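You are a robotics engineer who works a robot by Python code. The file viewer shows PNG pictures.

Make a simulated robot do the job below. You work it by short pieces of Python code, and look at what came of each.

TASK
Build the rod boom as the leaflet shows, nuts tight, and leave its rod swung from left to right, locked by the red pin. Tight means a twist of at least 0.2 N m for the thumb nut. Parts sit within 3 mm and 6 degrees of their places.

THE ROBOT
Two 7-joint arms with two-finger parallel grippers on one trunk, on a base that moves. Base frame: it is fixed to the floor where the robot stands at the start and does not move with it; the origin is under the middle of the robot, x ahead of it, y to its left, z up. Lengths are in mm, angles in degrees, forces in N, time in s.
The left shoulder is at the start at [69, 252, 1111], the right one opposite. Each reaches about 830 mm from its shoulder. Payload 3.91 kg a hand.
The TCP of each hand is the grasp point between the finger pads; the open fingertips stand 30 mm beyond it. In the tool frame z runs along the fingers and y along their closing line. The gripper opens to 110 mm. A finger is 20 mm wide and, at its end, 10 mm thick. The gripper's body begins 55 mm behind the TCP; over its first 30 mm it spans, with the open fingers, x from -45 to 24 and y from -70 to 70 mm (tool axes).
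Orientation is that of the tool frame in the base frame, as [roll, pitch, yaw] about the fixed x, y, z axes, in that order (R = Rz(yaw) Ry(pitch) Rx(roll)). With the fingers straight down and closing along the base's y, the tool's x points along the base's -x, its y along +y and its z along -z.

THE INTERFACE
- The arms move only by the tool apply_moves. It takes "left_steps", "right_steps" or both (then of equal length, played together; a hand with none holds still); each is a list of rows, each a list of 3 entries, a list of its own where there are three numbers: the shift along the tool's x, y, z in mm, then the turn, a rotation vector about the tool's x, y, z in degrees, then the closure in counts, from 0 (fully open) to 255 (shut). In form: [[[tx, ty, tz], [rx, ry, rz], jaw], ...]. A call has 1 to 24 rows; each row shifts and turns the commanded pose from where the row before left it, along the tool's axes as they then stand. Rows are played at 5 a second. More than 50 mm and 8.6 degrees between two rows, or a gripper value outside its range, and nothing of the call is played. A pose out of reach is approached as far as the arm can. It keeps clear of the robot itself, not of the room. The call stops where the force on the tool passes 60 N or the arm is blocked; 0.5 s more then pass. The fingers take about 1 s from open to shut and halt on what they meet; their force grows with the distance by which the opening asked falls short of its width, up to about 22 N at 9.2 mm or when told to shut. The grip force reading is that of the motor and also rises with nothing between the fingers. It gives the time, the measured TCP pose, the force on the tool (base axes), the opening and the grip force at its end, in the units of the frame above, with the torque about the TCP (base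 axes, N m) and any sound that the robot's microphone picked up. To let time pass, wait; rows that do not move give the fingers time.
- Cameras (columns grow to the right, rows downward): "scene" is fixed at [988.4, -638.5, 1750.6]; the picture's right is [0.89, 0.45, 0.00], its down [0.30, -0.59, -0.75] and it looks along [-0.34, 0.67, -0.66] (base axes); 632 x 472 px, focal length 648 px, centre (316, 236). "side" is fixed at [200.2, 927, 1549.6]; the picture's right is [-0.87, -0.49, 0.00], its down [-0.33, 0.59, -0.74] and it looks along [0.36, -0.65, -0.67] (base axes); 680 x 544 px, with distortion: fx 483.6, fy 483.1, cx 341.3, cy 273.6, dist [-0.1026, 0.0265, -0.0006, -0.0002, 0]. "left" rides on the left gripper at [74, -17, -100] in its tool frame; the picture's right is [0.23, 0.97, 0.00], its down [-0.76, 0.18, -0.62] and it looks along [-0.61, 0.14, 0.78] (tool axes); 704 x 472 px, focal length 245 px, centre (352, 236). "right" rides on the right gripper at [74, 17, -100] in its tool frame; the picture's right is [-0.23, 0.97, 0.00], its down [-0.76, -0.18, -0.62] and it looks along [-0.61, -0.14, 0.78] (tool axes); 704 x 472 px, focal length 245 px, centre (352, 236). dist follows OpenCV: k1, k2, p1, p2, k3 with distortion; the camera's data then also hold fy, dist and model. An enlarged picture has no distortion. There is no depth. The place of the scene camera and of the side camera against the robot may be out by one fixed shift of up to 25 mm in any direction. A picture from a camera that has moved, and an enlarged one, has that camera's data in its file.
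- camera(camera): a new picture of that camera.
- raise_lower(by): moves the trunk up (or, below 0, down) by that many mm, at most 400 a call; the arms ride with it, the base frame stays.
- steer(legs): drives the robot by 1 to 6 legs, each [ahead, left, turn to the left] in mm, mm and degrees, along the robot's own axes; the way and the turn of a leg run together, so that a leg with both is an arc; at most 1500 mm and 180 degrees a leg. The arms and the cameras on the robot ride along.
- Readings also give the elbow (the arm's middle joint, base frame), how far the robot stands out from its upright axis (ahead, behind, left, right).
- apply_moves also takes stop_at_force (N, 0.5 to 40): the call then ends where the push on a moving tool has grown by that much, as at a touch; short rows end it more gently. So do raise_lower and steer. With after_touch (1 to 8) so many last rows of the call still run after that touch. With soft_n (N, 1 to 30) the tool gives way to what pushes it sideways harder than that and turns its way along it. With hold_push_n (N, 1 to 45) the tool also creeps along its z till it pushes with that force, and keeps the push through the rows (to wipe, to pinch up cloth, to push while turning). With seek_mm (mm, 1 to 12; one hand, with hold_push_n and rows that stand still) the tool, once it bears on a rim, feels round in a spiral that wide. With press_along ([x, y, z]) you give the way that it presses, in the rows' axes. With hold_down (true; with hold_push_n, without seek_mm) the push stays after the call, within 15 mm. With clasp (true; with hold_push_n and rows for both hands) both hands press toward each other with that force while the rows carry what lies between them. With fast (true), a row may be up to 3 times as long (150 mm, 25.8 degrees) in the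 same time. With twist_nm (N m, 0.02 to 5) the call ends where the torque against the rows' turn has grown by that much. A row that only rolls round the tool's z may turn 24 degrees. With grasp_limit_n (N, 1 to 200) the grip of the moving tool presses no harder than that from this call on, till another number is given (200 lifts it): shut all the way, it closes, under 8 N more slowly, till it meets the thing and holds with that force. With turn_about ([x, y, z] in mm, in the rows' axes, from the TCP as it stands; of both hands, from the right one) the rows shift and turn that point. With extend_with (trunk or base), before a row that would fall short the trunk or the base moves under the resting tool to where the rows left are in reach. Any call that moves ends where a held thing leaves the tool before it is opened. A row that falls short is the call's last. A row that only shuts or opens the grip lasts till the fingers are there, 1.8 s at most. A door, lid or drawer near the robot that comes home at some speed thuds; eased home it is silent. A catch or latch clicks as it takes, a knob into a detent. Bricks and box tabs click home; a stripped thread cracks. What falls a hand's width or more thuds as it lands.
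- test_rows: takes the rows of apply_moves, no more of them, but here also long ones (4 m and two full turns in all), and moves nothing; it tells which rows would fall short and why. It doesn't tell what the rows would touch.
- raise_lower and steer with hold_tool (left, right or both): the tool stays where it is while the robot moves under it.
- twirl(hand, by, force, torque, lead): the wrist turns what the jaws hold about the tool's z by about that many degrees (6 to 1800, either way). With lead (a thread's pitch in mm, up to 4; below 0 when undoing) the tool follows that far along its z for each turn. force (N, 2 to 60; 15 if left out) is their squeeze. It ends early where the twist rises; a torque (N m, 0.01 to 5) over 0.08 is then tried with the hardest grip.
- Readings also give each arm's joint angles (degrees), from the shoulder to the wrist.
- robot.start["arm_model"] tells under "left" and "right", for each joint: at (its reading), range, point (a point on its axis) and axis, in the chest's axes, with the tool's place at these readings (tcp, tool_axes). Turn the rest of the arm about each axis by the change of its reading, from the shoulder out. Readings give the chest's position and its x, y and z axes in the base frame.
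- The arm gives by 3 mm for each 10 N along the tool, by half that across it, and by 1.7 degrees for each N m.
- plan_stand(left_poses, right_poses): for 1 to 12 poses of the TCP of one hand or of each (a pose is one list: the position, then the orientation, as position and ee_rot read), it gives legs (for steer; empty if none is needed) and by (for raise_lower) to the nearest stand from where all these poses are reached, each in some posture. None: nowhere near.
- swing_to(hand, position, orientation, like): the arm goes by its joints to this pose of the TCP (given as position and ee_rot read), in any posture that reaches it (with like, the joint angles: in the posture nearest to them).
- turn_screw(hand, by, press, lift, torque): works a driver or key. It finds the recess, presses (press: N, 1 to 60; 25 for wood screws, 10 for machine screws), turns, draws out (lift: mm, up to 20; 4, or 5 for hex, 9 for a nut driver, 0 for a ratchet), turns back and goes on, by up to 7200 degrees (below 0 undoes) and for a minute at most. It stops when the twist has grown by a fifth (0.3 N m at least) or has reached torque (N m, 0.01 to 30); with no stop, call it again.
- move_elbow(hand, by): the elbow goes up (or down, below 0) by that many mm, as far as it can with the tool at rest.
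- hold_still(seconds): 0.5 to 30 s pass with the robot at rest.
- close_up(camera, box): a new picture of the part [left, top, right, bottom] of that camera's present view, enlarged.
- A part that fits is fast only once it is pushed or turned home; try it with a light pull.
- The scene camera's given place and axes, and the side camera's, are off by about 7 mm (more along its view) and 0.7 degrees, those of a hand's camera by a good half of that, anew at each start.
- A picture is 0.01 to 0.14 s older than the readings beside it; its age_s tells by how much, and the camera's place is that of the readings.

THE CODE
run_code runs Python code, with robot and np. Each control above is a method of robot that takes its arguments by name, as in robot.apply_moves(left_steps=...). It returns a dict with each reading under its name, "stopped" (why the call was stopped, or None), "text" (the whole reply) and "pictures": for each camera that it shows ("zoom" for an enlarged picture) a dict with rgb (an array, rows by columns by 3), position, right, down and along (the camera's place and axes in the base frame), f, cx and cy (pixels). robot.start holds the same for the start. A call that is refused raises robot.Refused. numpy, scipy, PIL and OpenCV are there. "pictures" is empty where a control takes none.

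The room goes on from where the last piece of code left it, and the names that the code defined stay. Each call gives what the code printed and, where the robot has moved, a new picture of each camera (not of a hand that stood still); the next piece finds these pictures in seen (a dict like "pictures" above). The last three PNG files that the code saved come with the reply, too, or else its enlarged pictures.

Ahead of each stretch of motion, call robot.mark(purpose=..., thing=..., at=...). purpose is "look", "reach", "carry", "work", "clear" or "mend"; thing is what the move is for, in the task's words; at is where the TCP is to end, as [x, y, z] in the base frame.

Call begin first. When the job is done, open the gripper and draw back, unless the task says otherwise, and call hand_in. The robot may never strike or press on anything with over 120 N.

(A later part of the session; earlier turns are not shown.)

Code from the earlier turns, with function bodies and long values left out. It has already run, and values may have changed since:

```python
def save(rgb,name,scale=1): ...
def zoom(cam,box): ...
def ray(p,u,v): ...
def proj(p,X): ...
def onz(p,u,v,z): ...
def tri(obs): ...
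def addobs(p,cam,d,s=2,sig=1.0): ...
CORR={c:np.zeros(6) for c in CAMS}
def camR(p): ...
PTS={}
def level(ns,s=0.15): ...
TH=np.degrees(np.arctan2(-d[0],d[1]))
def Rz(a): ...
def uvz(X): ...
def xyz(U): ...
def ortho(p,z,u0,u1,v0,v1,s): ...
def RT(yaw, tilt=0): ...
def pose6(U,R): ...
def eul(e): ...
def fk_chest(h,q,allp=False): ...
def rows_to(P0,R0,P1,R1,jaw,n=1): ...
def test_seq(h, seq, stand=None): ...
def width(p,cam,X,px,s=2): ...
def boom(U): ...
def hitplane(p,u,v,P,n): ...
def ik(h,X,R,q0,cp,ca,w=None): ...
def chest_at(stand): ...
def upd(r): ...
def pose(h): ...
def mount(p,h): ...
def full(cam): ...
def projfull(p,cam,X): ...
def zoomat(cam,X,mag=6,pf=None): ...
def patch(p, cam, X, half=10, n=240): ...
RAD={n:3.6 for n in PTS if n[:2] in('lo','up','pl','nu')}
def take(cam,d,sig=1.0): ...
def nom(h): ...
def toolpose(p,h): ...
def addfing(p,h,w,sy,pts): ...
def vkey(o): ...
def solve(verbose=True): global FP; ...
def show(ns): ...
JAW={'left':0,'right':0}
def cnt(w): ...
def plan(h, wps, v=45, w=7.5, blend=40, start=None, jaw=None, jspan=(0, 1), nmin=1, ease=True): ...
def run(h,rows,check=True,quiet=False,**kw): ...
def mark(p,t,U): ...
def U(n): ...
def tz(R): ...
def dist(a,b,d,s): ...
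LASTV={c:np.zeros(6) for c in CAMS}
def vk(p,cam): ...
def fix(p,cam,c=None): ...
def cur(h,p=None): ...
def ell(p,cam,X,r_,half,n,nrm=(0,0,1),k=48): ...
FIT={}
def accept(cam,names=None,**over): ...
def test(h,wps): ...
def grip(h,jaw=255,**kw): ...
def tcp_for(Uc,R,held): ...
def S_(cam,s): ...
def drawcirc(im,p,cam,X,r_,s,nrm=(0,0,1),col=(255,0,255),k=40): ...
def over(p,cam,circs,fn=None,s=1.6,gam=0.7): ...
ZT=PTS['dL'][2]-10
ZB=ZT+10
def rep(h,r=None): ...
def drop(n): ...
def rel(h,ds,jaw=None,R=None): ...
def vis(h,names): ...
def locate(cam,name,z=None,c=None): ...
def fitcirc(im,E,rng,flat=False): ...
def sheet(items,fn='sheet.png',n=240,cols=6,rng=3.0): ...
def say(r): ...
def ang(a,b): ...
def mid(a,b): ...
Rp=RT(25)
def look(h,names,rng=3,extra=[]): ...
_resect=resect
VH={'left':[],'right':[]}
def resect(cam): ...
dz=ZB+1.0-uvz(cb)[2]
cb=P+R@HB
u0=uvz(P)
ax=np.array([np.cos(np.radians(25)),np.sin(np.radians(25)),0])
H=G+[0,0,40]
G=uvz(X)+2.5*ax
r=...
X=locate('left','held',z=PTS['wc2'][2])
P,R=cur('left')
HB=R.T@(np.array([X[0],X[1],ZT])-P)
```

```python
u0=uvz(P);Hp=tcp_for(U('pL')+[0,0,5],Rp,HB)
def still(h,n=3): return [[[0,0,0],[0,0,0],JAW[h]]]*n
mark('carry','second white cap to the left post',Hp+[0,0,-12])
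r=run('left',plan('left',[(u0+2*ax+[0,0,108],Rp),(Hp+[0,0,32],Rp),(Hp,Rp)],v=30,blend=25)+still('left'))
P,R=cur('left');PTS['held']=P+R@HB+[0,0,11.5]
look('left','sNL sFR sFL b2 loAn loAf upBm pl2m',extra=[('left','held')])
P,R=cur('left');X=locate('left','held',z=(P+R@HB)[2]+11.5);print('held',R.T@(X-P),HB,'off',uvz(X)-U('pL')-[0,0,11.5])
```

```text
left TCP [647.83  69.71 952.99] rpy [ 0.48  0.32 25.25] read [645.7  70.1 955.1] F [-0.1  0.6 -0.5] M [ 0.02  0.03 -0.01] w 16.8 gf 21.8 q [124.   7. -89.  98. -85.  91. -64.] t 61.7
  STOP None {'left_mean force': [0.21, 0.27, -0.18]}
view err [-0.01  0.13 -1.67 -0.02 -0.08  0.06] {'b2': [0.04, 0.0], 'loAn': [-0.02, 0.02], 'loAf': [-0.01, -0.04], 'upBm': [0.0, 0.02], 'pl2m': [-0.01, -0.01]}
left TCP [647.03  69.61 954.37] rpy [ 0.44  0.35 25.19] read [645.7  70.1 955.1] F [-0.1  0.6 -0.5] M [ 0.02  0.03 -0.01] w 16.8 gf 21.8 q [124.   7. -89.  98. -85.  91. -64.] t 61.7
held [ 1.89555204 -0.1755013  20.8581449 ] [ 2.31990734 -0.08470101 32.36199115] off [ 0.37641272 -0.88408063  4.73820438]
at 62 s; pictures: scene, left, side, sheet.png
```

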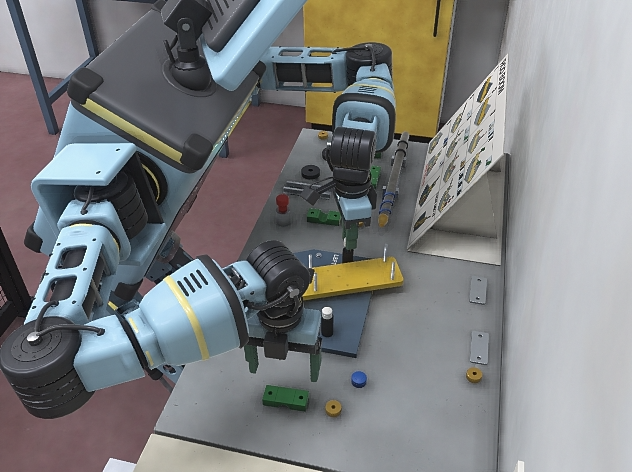

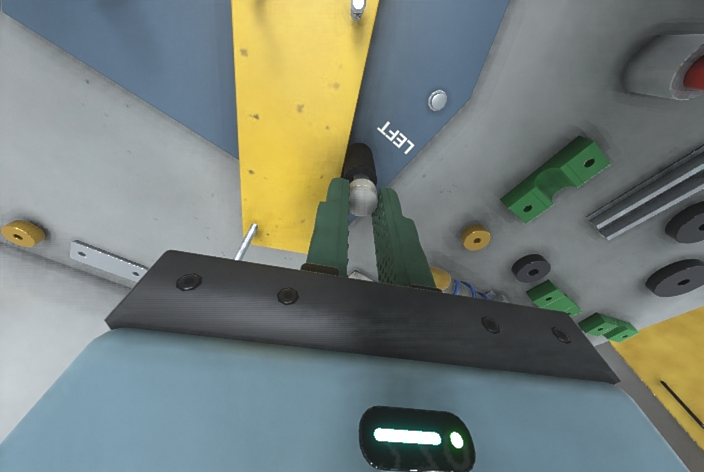

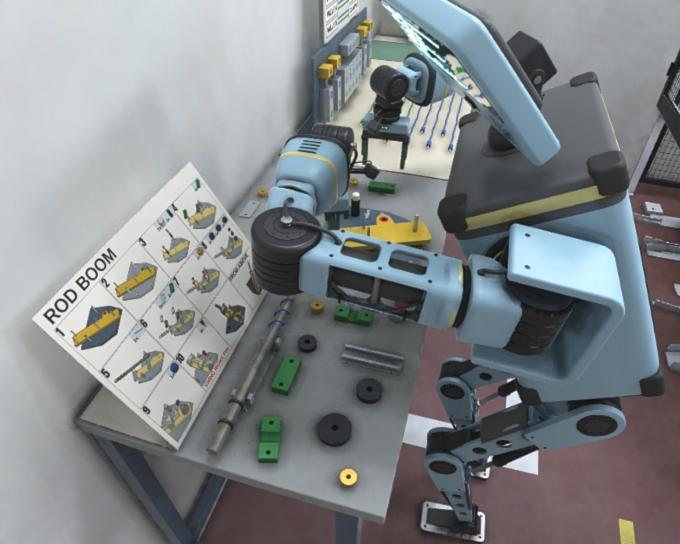

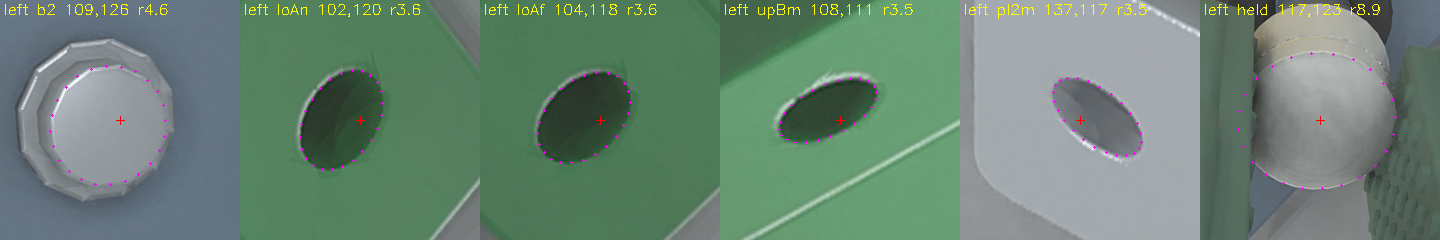

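```python
HB=R.T@(X-[0,0,11.5]-P);d=U('pL')-uvz(X)
mark('work','second white cap on the left post',uvz(P)+[0,0,-12])
r=run('left',rel('left',[[d[0],d[1],-1.5],[0,0,-2]]+[[0,0,-2.5]]*6),stop_at_force=14)
P,R=cur('left');print('cap bottom - post',uvz(P+R@HB)-U('pL'))
```

```text
left TCP [645.61  70.44 943.45] rpy [ 0.25  0.3  25.11] read [645.7  70.1 943. ] F [-2.3 -0.3  0.1] M [-0.02  0.05 -0.04] w 16.8 gf 21.8 q [123.   8. -90.  98. -86.  90. -64.] t 64.2
  STOP stopped in row 8 (left hand): the force on the tool changed by as much as was asked; the commanded pose now lies on the row's line, as far along as the tool got {'heard': 'snap', 'stopped in row 8 (left hand)': "the force on the tool changed by as much as was asked; the commanded pose now lies on the row's line, as far along as the tool got"}
cap bottom - post [-0.97687894 -0.12949939 -6.18703639]
at 64 s; pictures: scene, left, side
```

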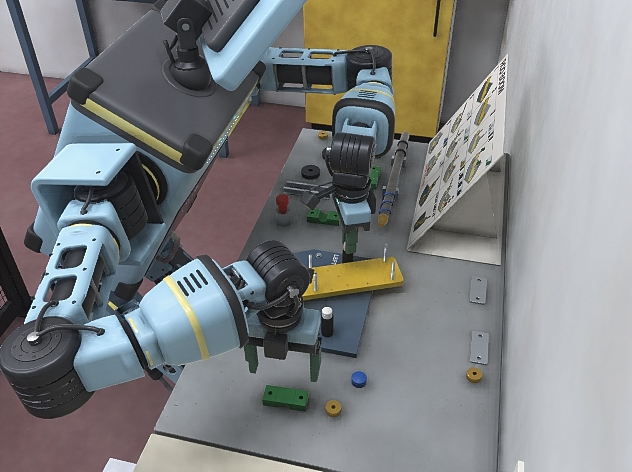

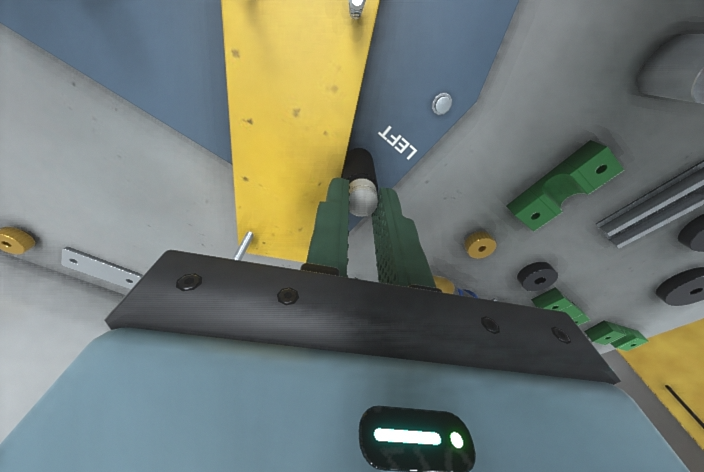

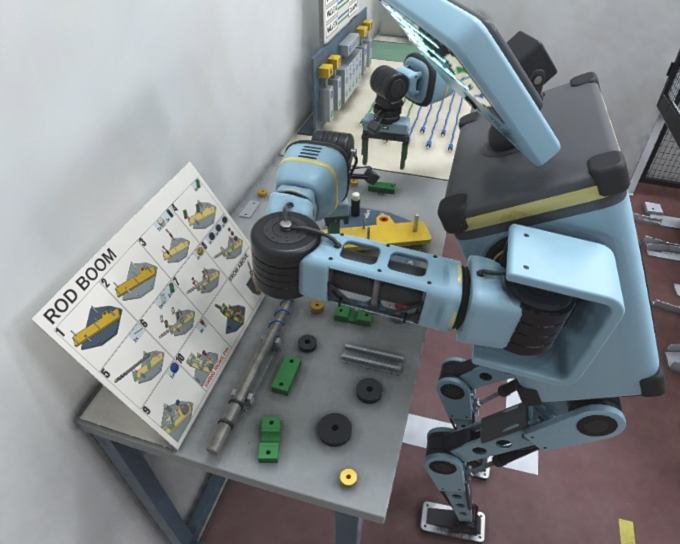

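```python
r=run('left',rel('left',[[0,0,1.0]]*2+[[0,0,0]]*2))
assert r['left_mean force'][2]<-2.5
P,R=cur('left');u0=uvz(P)
Rg=RT(ang('loAn','loAf')+90);G=mid('loAn','loAf');G[2]=ZT+32.5;H=G+[0,0,32]
mark('reach','lower saddle',G)
r=run('left',[[[0,0,0],[0,0,0],cnt(30)]],check=False,quiet=True)
r=run('left',plan('left',[(u0+[0,5,42],R),(H+[0,0,45],Rg),(H,Rg)],v=35,w=8,blend=30,jaw=cnt(84),jspan=(0.25,0.8))+[[[0,0,0],[0,0,0],cnt(84)]])
look('left','loAn loAf nutB b2 dS dM upBm')
```

```text
left TCP [645.78  68.92 942.39] rpy [ 0.39  0.3  25.06] read [645.7  70.1 943. ] F [-0.8 -0.9 -5.9] M [-0.01 -0.01 -0.05] w 16.8 gf 22.1 q [123.   8. -90.  98. -86.  90. -64.] t 65.1
  STOP None {'left_mean force': [-0.74, -0.94, -5.08]}
left TCP [562.07 217.89 919.04] rpy [-0.28  0.35 92.1 ] read [562.3 218.7 918.5] F [ 0.   0.1 -0.7] M [ 0.01 -0.01  0.  ] w 84.3 gf 0.1 q [123.  34. -94. 133. -89.  86.  11.] t 69.1
view err [-0.91  0.03 -0.28  0.01 -0.   -0.06] {'loAn': [-0.03, -0.02], 'loAf': [0.1, -0.1], 'nutB': [-0.07, 0.14]}
left TCP [562.54 218.26 918.93] rpy [-0.33  0.4  92.2 ] read [562.3 218.7 918.5] F [ 0.   0.1 -0.7] M [ 0.01 -0.01  0.  ] w 84.3 gf 0.1 q [123.  34. -94. 133. -89.  86.  11.] t 69.1
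at 69 s; pictures: scene, left, side, sheet.png
```

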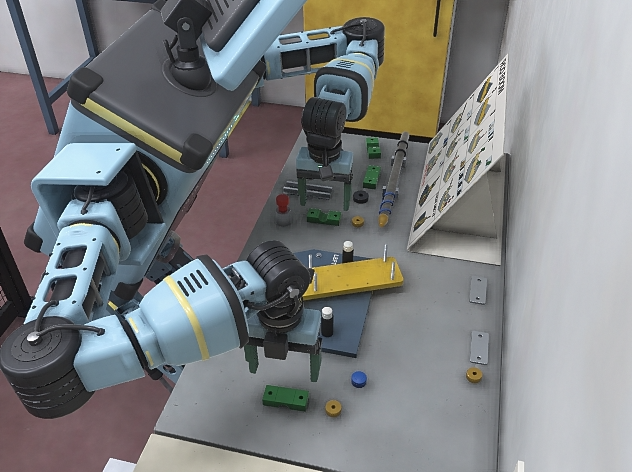

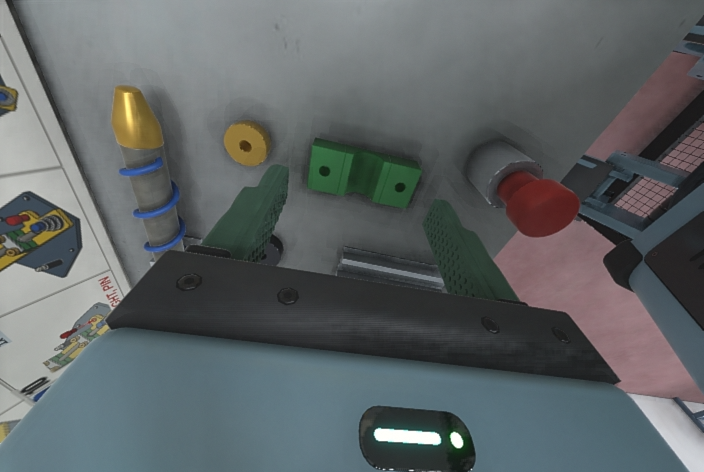

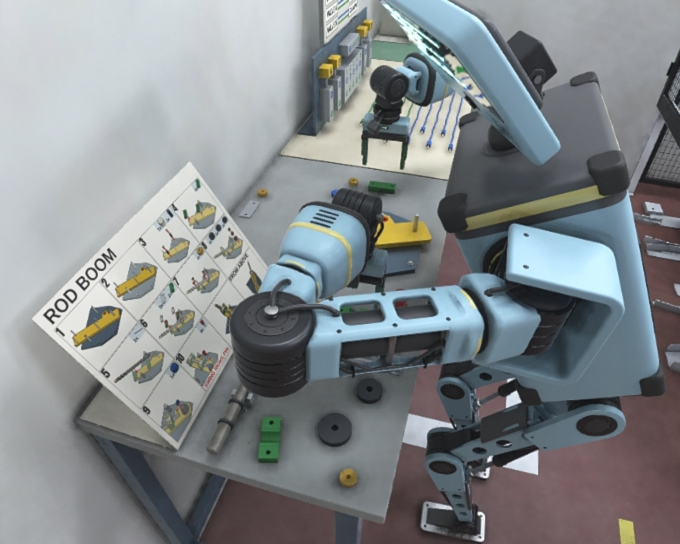

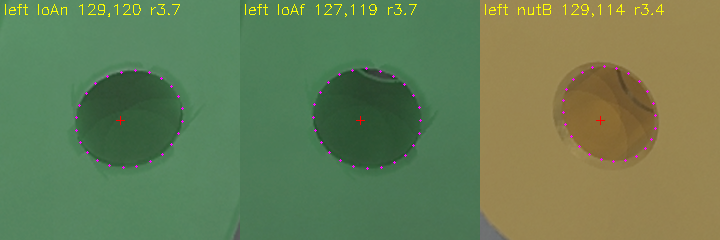

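```python
r=run('left',plan('left',[(G,Rg)],v=8),stop_at_force=5)
if not r['stopped']: r=grip('left')
def heldholes(h,a,b,refs,z,r_=3.6):
    # two holes of a part that is gripped where it lay; returns them in the tool frame
    P,R=cur(h);m=R.T@((PTS[a]+PTS[b])/2-P)
    PTS['h1']=P+R@np.array([m[0],-26,m[2]]);PTS['h2']=P+R@np.array([m[0],26,m[2]]);RAD['h1']=RAD['h2']=r_
    ex=[(h,'h1'),(h,'h2')]
    sheet(vis(h,refs.split())+ex,rng=3.5)
    if refs and len(FIT)>2:
        accept(h,refs);resect(h)
    P,R=cur(h);Hs=np.array([R.T@(locate(h,n,z=z)-P) for n in('h1','h2')])
    print('holes in tool',Hs.round(2).tolist(),'spacing',np.linalg.norm(Hs[0]-Hs[1]).round(2));return Hs
HH=heldholes('left','loAn','loAf','nutB dS',PTS['loAn'][2])
```

```text
left TCP [559.44 216.47 882.49] rpy [ 0.29 -0.17 92.07] read [559.  216.5 883.8] F [ 0.5 -0.  -0.2] M [ 0.02 -0.   -0.01] w 84.3 gf 0.1 q [120.  34. -98. 133. -94.  84.  12.] t 71.1
left TCP [559.28 216.6  882.48] rpy [ 0.28 -0.16 92.07] read [558.8 216.5 883.8] F [0.6 0.3 0.5] M [ 0.01 -0.    0.01] w 70.7 gf 21.7 q [120.  34. -98. 133. -94.  84.  12.] t 72.0
  STOP None {'left_mean force': [-0.02, -0.38, 0.09]}
view err [-1.27  0.7  -0.39 -0.01 -0.01 -0.01] {'nutB': [-0.01, 0.01]}
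holes in tool [[0.76, -26.01, 17.21], [0.8, 25.9, 17.46]] spacing 51.91
at 72 s; pictures: scene, left, side, sheet.png
```

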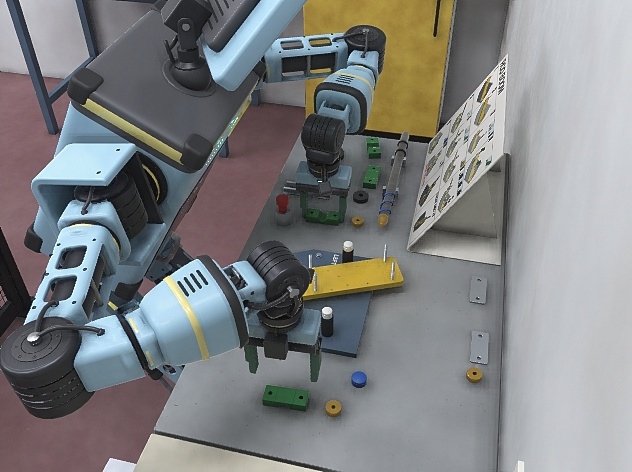

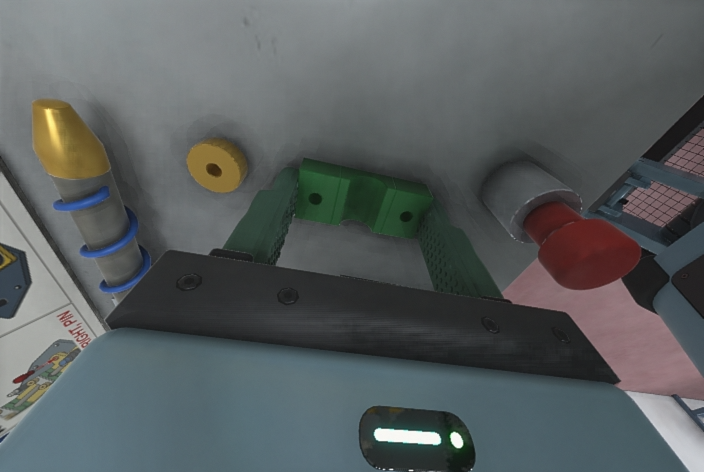

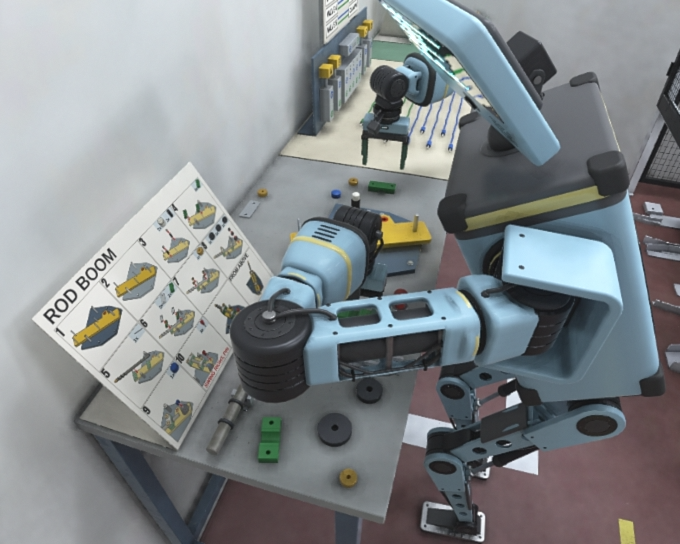

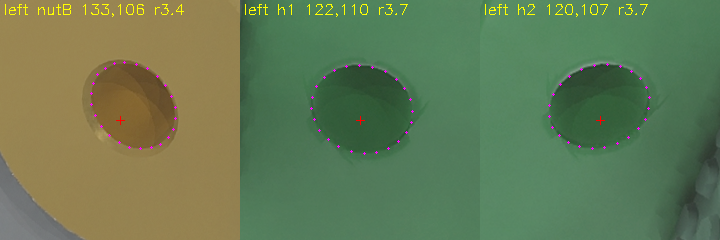

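```python
def scale52(h,Hs):
    o=nom(h)[0]+nom(h)[1]@CORR[h][:3];k=52/np.linalg.norm(Hs[0]-Hs[1]);k=1+(k-1)*0.6;return o+(Hs-o)*k
HH=scale52('left',HH);TH_=14.2
def hover2(h,a,b,HH,th,yaw0,gap=5):
    # pose that puts the two holes over studs a,b
    R=RT(yaw0);P,Rn=cur(h)
    dh=Rz(-TH)@R@(HH[1]-HH[0]);ds=U(b)-U(a)
    e=(np.degrees(np.arctan2(ds[1],ds[0])-np.arctan2(dh[1],dh[0]))+90)%180-90;R=RT(yaw0+e)
    return tcp_for(mid(a,b)+[0,0,gap+th],R,HH.mean(0)),R
Hp,Rp=hover2('left','sNR','sNL',HH,TH_,25);P,R=cur('left');u0=uvz(P)
mark('carry','lower saddle to the near studs',Hp+[0,0,-48])
r=run('left',plan('left',[(u0+[5,-15,100],RT(85)),(Hp+[0,8,24],Rp),(Hp,Rp)],v=35,w=8,blend=35)+still('left',2))
def off2(h,a,b,HH,th,refs):
    P,R=cur(h);PTS['h1'],PTS['h2']=P+R@HH[0],P+R@HH[1]
    look(h,refs,extra=[(h,'h1'),(h,'h2')])
    P,R=cur(h);Hs=np.array([R.T@(locate(h,n,z=(P+R@HH[i])[2])-P) for i,n in enumerate(('h1','h2'))]);print('holes now',Hs.round(2).tolist())
    W=[uvz(P+R@(x+[0,0,th])) for x in Hs];S=[U(a),U(b)]
    if np.linalg.norm(W[0]-S[0])>np.linalg.norm(W[0]-S[1]): S=S[::-1]
    print('offsets',(W[0]-S[0]).round(2),(W[1]-S[1]).round(2))
    d=(S[0]+S[1]-W[0]-W[1])/2;dh=W[1]-W[0];ds=S[1]-S[0]
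    e=(np.degrees(np.arctan2(ds[1],ds[0])-np.arctan2(dh[1],dh[0]))+90)%180-90;print('shift',d.round(2),'turn',round(e,2));return d,e
d,e=off2('left','sNR','sNL',HH,TH_,'ring b1 b2 b4 sFL sFR loBm upBm nutD pl2m pv')
```

```text
left TCP [595.37  -9.82 963.15] rpy [ 0.16  0.01 25.24] read [595.4 -10.2 965.1] F [ 0.7  0.2 -0.6] M [-0.03  0.03 -0.02] w 70.7 gf 22.2 q [125.  -6. -88.  92. -84.  91. -56.] t 75.4
  STOP None {'left_mean force': [0.17, -0.25, -0.9]}
view err [-0.79  0.02 -0.09 -0.03 -0.01  0.05] {'ring': [-0.02, 0.25], 'b1': [-0.05, -0.23], 'b2': [-0.03, 0.19], 'b4': [0.12, -0.21]}
left TCP [595.94  -9.93 962.82] rpy [ 0.18  0.02 25.23] read [595.4 -10.2 965.1] F [ 0.7  0.2 -0.6] M [-0.03  0.03 -0.02] w 70.7 gf 22.2 q [125.  -6. -88.  92. -84.  91. -56.] t 75.4
holes now [[0.7, -26.03, 17.33], [0.77, 25.96, 17.58]]
offsets [ 2.34 -1.69  3.32] [ 2.11 -1.82  3.28]
shift [-2.22  1.75 -3.3 ] turn -0.29
at 75 s; pictures: scene, left, side, sheet.png
```

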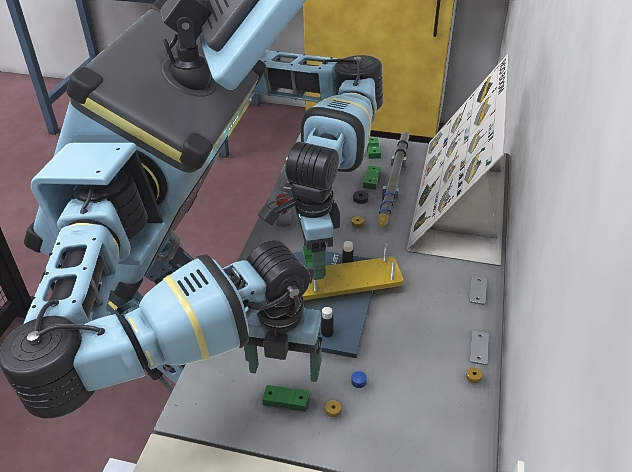

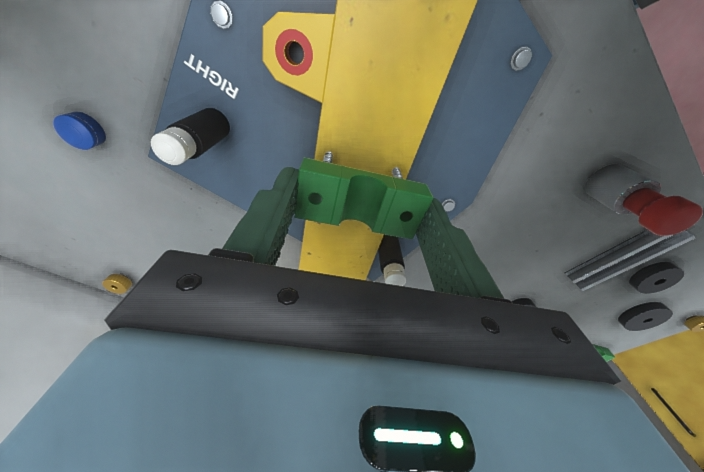

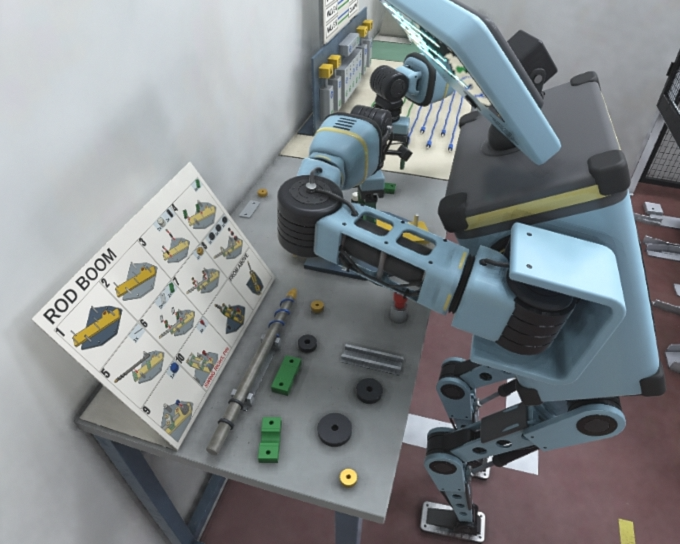

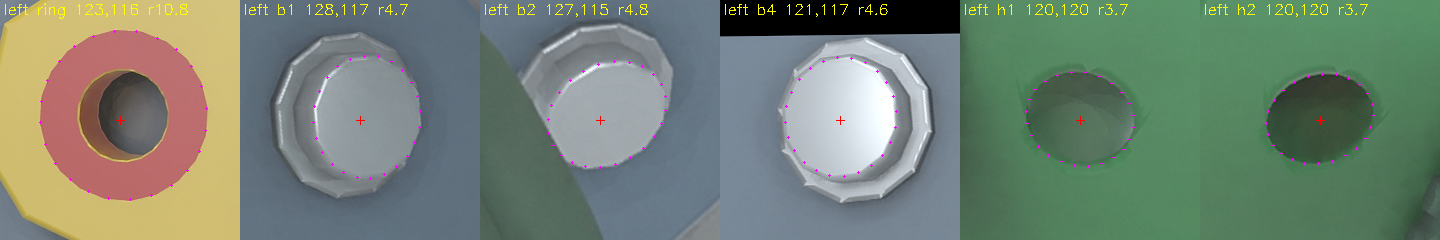

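```python
def nudge(h,d,e=0,dz=0,n=1):
    P,R=cur(h);R1=Rz(e)@R
    return run(h,rows_to(P,R,P+xyz([d[0],d[1],dz]),R1,JAW[h])+still(h,n),quiet=True)
r=nudge('left',d,e,-1.0)
d,e=off2('left','sNR','sNL',HH,TH_,'ring b1 b2 b4')
Z=zoom('left',[290,125,440,225]);ZBM=U('ring')[2]
over(Z,'left',[(np.array([*PTS[n][:2],ZBM]),3) for n in('sNL','sNR')],'z.png')
```

```text
view err [-0.8   0.88 -0.42 -0.06  0.06 -0.02] {'ring': [-0.08, 0.29], 'b1': [-0.07, -0.33], 'b2': [0.03, 0.17], 'b4': [0.14, -0.14]}
left TCP [593.59  -8.51 962.2 ] rpy [ 0.14  0.02 24.8 ] read [592.9  -8.  963.4] F [-0.2 -0.1 -0.9] M [0.   0.01 0.01] w 70.7 gf 22.1 q [125.  -6. -88.  93. -84.  91. -56.] t 75.9
holes now [[0.72, -26.03, 17.33], [0.77, 25.94, 17.58]]
offsets [-0.2  -0.38  2.72] [-0.05 -0.35  2.64]
shift [ 0.12  0.37 -2.68] turn 0.17
at 76 s; pictures: scene, left, side, sheet.png, z.png
```

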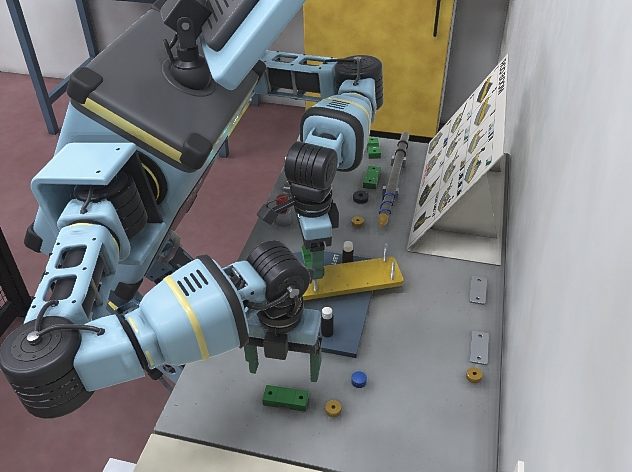

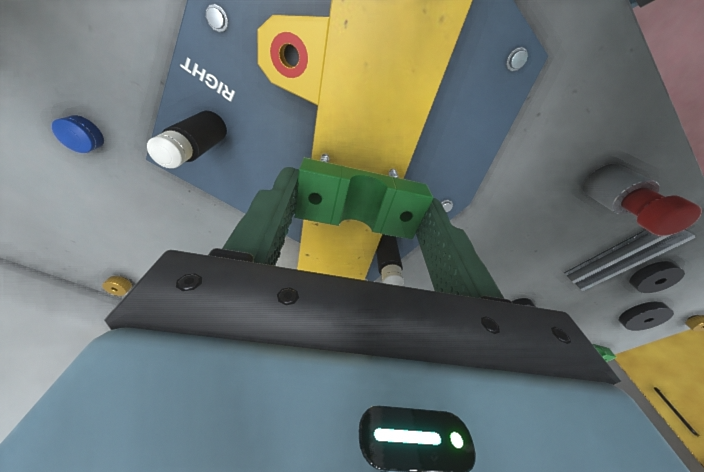

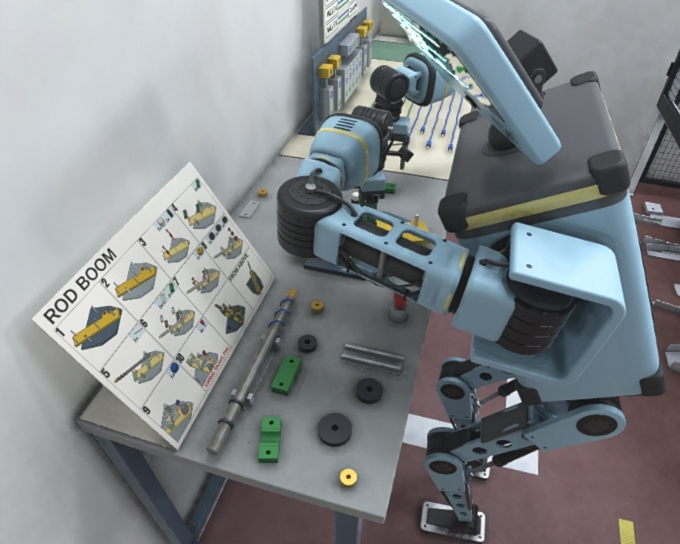

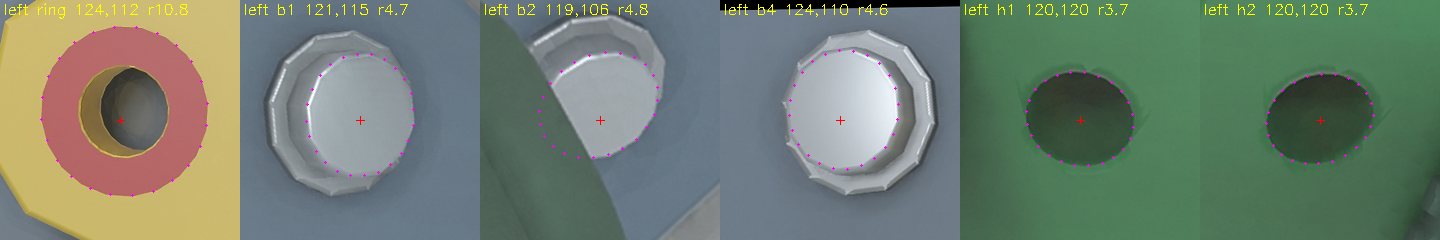

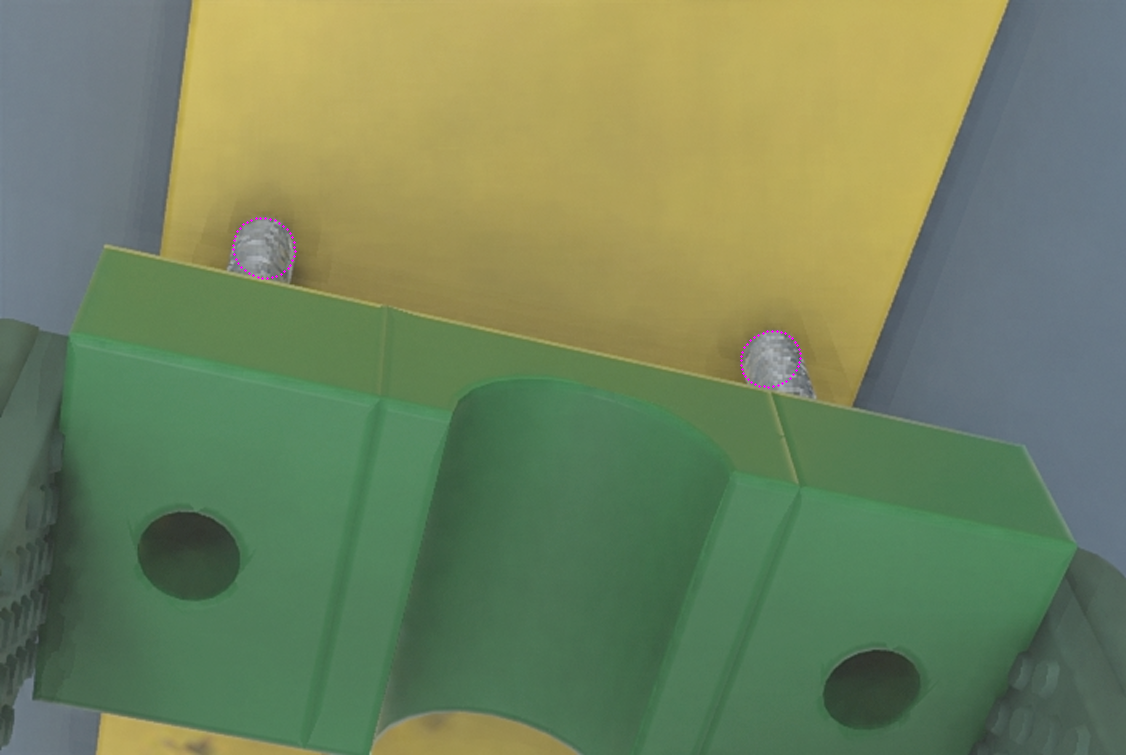

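```python
def lower(h,d,depth,f=7):
    n=int(np.ceil((depth-5)/4.5))
    return run(h,rel(h,[[d[0],d[1],-2],[0,0,-3]]+[[0,0,-(depth-5)/n]]*n),stop_at_force=f)
r=lower('left',d,-d[2]+U('sNL')[2]-ZBM+0.5)
P,R=cur('left');print('bottom over boom',(P+R@HH.mean(0))[2]-TH_-ZBM)
```

```text
left TCP [592.74  -7.7  917.13] rpy [ 0.2  -0.09 24.76] read [592.6  -8.6 917.4] F [ 2.2 -0.2  5. ] M [ 0.14  0.08 -0.02] w 70.7 gf 21.9 q [121.  -6. -92.  94. -88.  88. -55.] t 78.6
bottom over boom 1.5243366378570045
at 79 s; pictures: scene, left, side
```

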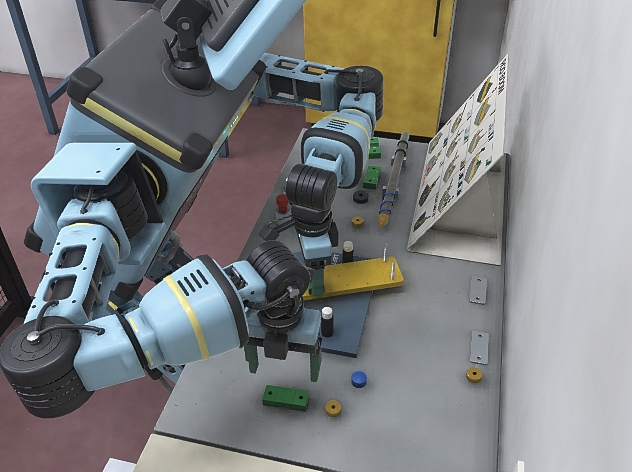

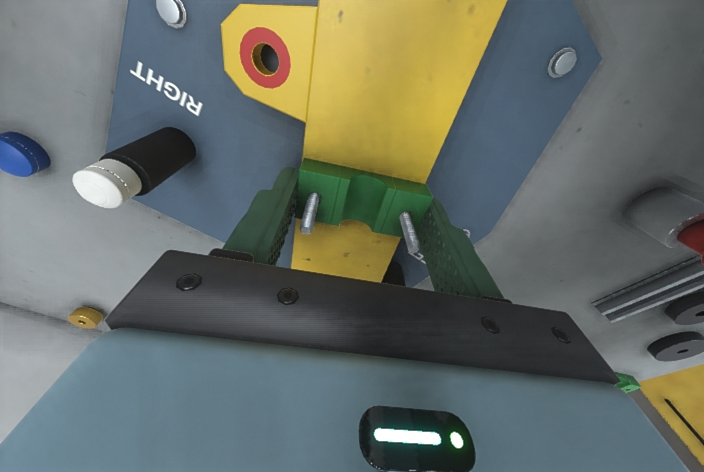

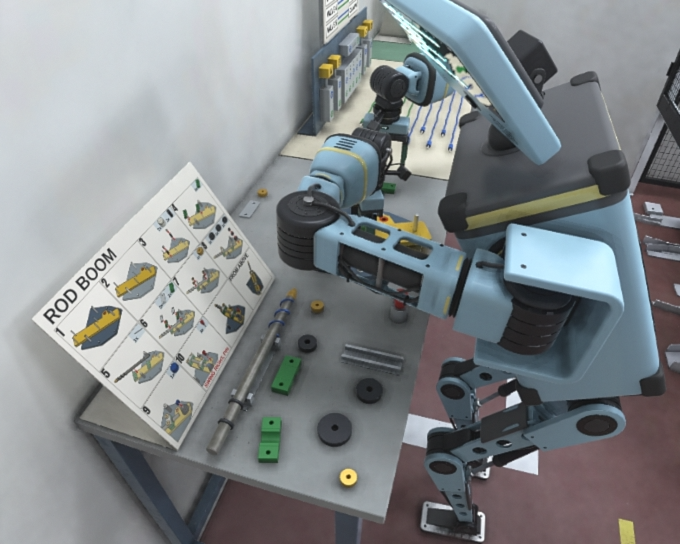

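```python
def release(h,w): return run(h,[[[0,0,0],[0,0,0],cnt(w)]],check=False,quiet=True)
def goto(h,wps,jaw=None,jspan=(0.25,0.8),v=40,w=8,blend=35,n=1):
    rows=plan(h,wps,v=v,w=w,blend=blend,jaw=jaw,jspan=jspan)
    return run(h,rows+[[[0,0,0],[0,0,0],rows[-1][2]]]*n)
P,R=cur('left');u0=uvz(P)
Rg=RT(ang('loBm','loBp')-90);G=mid('loBm','loBp');G[2]=ZT+32.5;H=G+[0,0,32]
mark('reach','second lower saddle',G)
release('left',84)
r=goto('left',[(u0+[0,0,70],R),(H+[0,-20,45],Rg),(H,Rg)],v=45)
look('left','loBm loBp upBm upBp dL nutC')
```

```text
left TCP [620.08 514.83 916.85] rpy [ 0.08  0.17 16.55] read [618.9 515.5 914.4] F [-0.   0.4  0.3] M [-0.01  0.   -0.01] w 84.1 gf 0.1 q [ 111.   82.  -84.  122.  -91.   90. -123.] t 83.2
view err [-0.32 -1.51 -0.01  0.01 -0.04  0.05] {'loBm': [0.01, -0.0], 'loBp': [-0.04, 0.02], 'upBm': [-0.02, -0.05], 'upBp': [0.06, 0.02]}
left TCP [618.94 514.46 915.33] rpy [ 0.08  0.21 16.49] read [618.9 515.5 914.4] F [-0.   0.4  0.3] M [-0.01  0.   -0.01] w 84.1 gf 0.1 q [ 111.   82.  -84.  122.  -91.   90. -123.] t 83.2
at 83 s; pictures: scene, left, side, sheet.png
```

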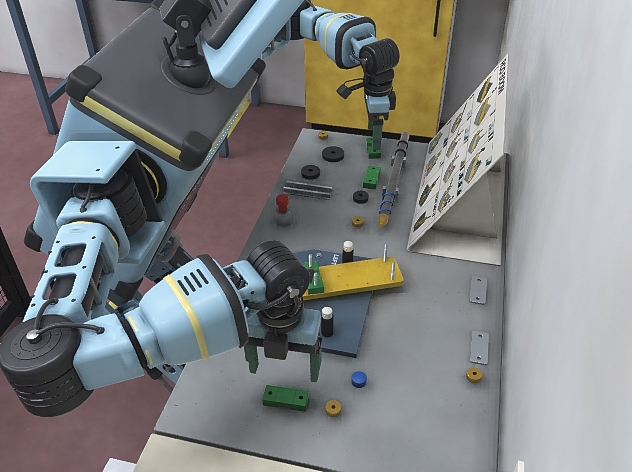

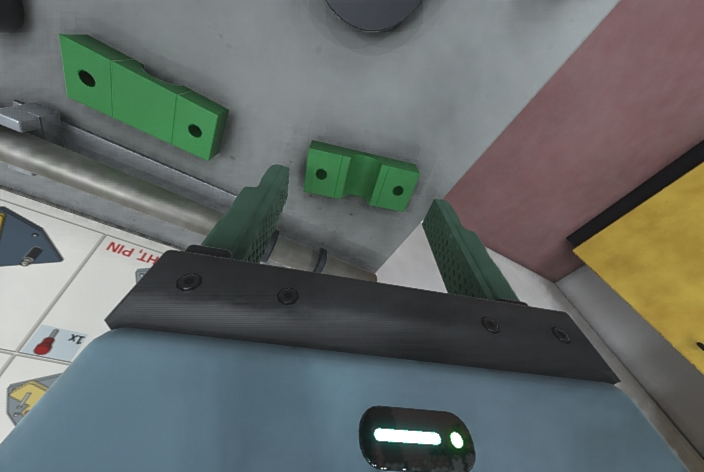

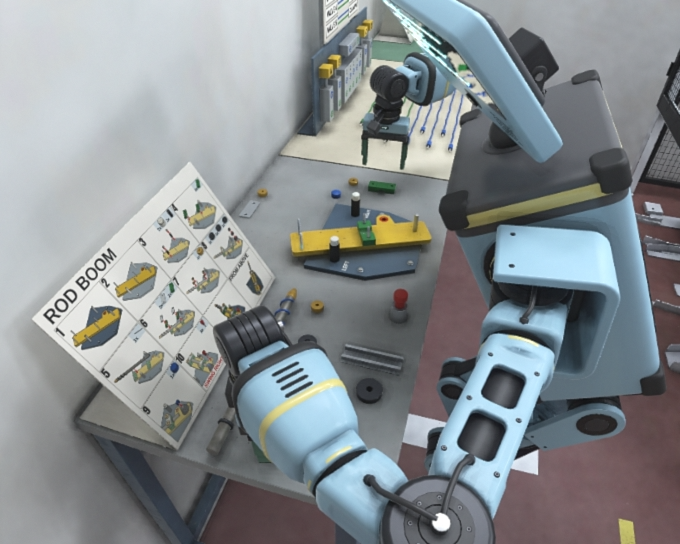

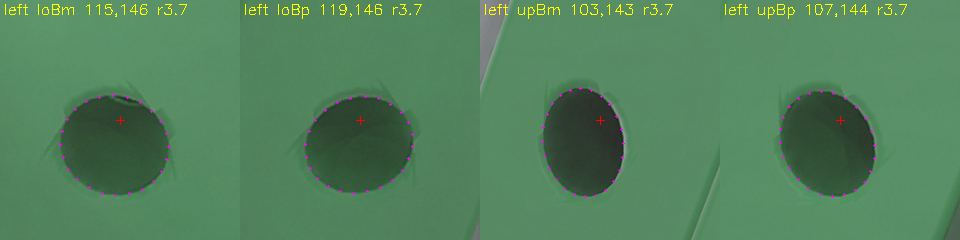

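```python
Z2=zoomat('side',xyz([620,0,900]),5);save(Z2['rgb'],'z.png',1.6)
r=run('left',plan('left',[(G,Rg)],v=8),stop_at_force=5)
assert not r['stopped']
r=grip('left');assert 68<r['left_grip_width']<73
HH=scale52('left',heldholes('left','loBm','loBp','upBm upBp',PTS['loBm'][2]))
assert abs(HH[0,0]-HH[1,0])<1 and abs(HH[:,1].sum())<1
Hp,Rp=hover2('left','sFR','sFL',HH,TH_,25);P,R=cur('left');u0=uvz(P)
mark('carry','second lower saddle to the far studs',Hp+[0,0,-48])
r=goto('left',[(u0+[0,-20,85],R),(Hp+[-3,12,24],Rp),(Hp,Rp)],v=42,n=2)
d,e=off2('left','sFR','sFL',HH,TH_,'pl2p pl2m pl1p pl1m nutD nutB dS b2')
```

```text
left TCP [616.99 514.4  883.96] rpy [ 0.11 -0.27 15.95] read [616.1 515.2 883. ] F [ 0.2 -0.3  0.3] M [0.02 0.01 0.03] w 84.1 gf 0.2 q [ 108.   82.  -85.  122.  -95.   85. -124.] t 84.9
left TCP [617.69 515.04 883.98] rpy [-0.43 -0.18 16.03] read [616.3 515.2 883.1] F [-0.3  0.5  0.4] M [-0.01  0.03  0.01] w 71.1 gf 21.7 q [ 108.   82.  -85.  122.  -95.   85. -124.] t 86.2
  STOP None {'left_mean force': [0.21, -0.31, 0.19]}
view err [-0.58 -0.02  0.06 -0.   -0.    0.01] {'upBm': [0.02, -0.03], 'upBp': [-0.03, 0.03]}
holes in tool [[-0.64, -26.09, 18.18], [-0.62, 25.97, 17.79]] spacing 52.06
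left TCP [727.67  52.97 962.21] rpy [ 0.3  -0.16 25.04] read [726.9  53.  962.7] F [-0.6  0.  -0.1] M [ 0.01 -0.02  0.02] w 71.1 gf 22.3 q [122.   1. -87.  76. -88.  94. -80.] t 89.7
  STOP None {'left_mean force': [0.38, -0.21, -0.94]}
view err [ 0.22  0.99 -0.52  0.04 -0.05  0.01] {'pl2p': [0.06, -0.06], 'pl2m': [0.12, -0.05], 'nutD': [-0.28, 0.08], 'nutB': [-0.05, 0.06], 'dS': [0.03, -0.02]}
left TCP [727.55  53.82 963.06] rpy [ 0.25 -0.11 25.02] read [726.9  53.  962.7] F [-0.6  0.  -0.1] M [ 0.01 -0.02  0.02] w 71.1 gf 22.3 q [122.   1. -87.  76. -88.  94. -80.] t 89.7
holes now [[-0.64, -26.11, 18.1], [-0.62, 25.92, 17.71]]
offsets [-0.73 -0.83  2.66] [-0.74 -0.85  3.35]
shift [ 0.73  0.84 -3.01] turn -0.02
at 90 s; pictures: scene, left, side, z.png, sheet.png
```

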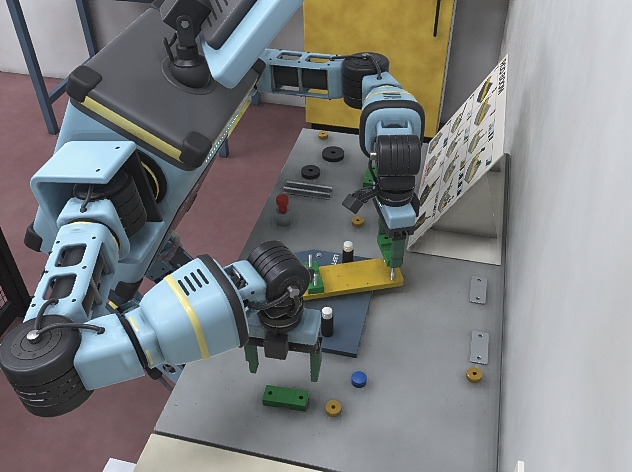

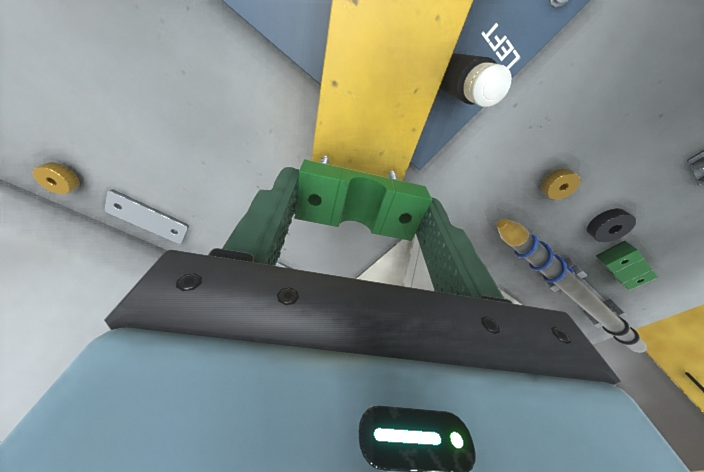

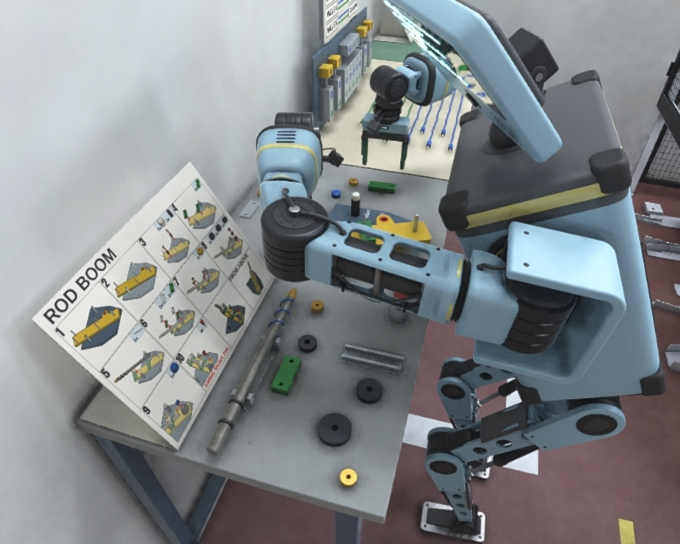

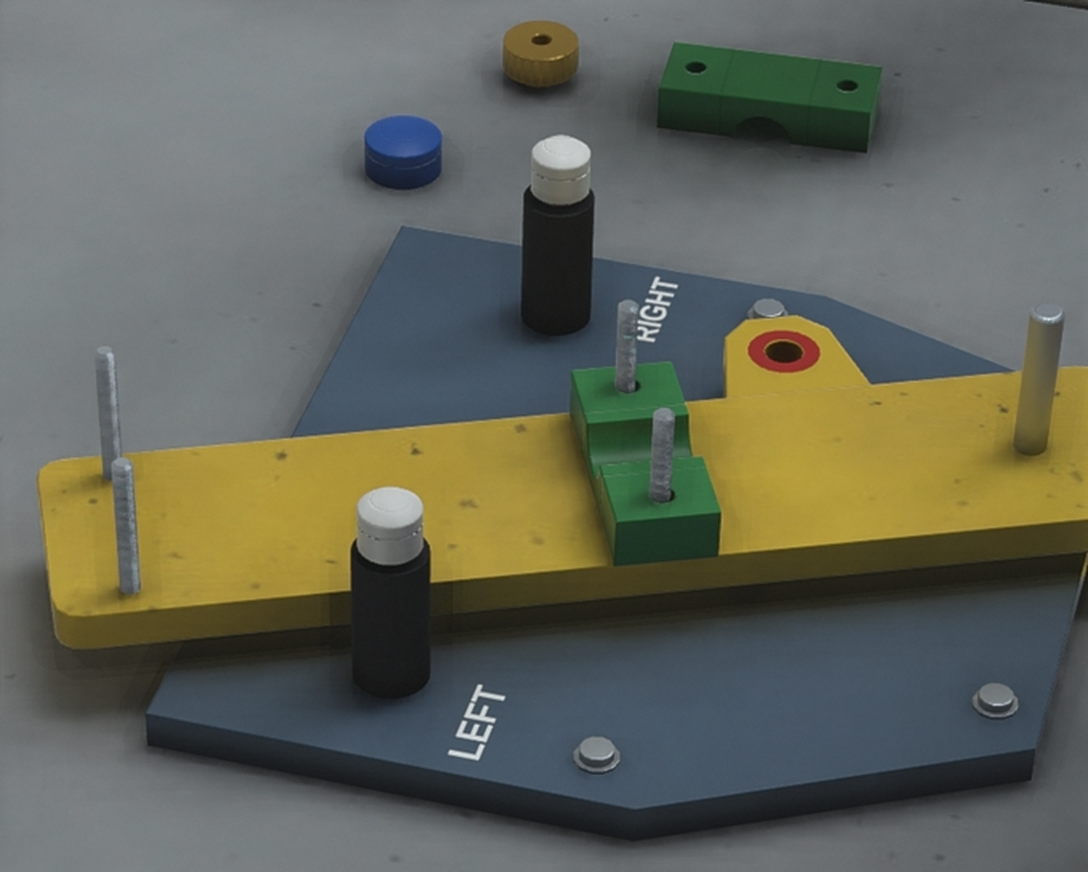

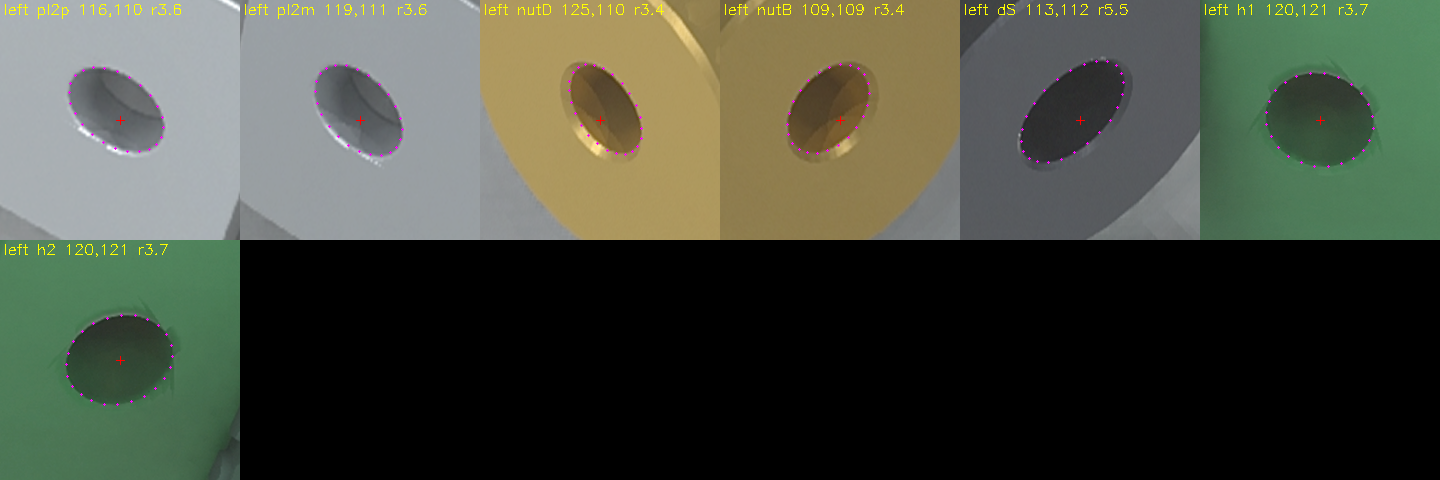

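```python
def studcheck(h,ns,z):
    P,R=cur(h);Z=zoomat(h,(PTS[ns[0]]+PTS[ns[1]])/2*[1,1,0]+[0,0,z],5)
    over(Z,h,[(np.array([*PTS[n][:2],z]),3) for n in ns],'z.png')
studcheck('left',('sFL','sFR'),ZBM)
```

```text
at 90 s; pictures: z.png
```

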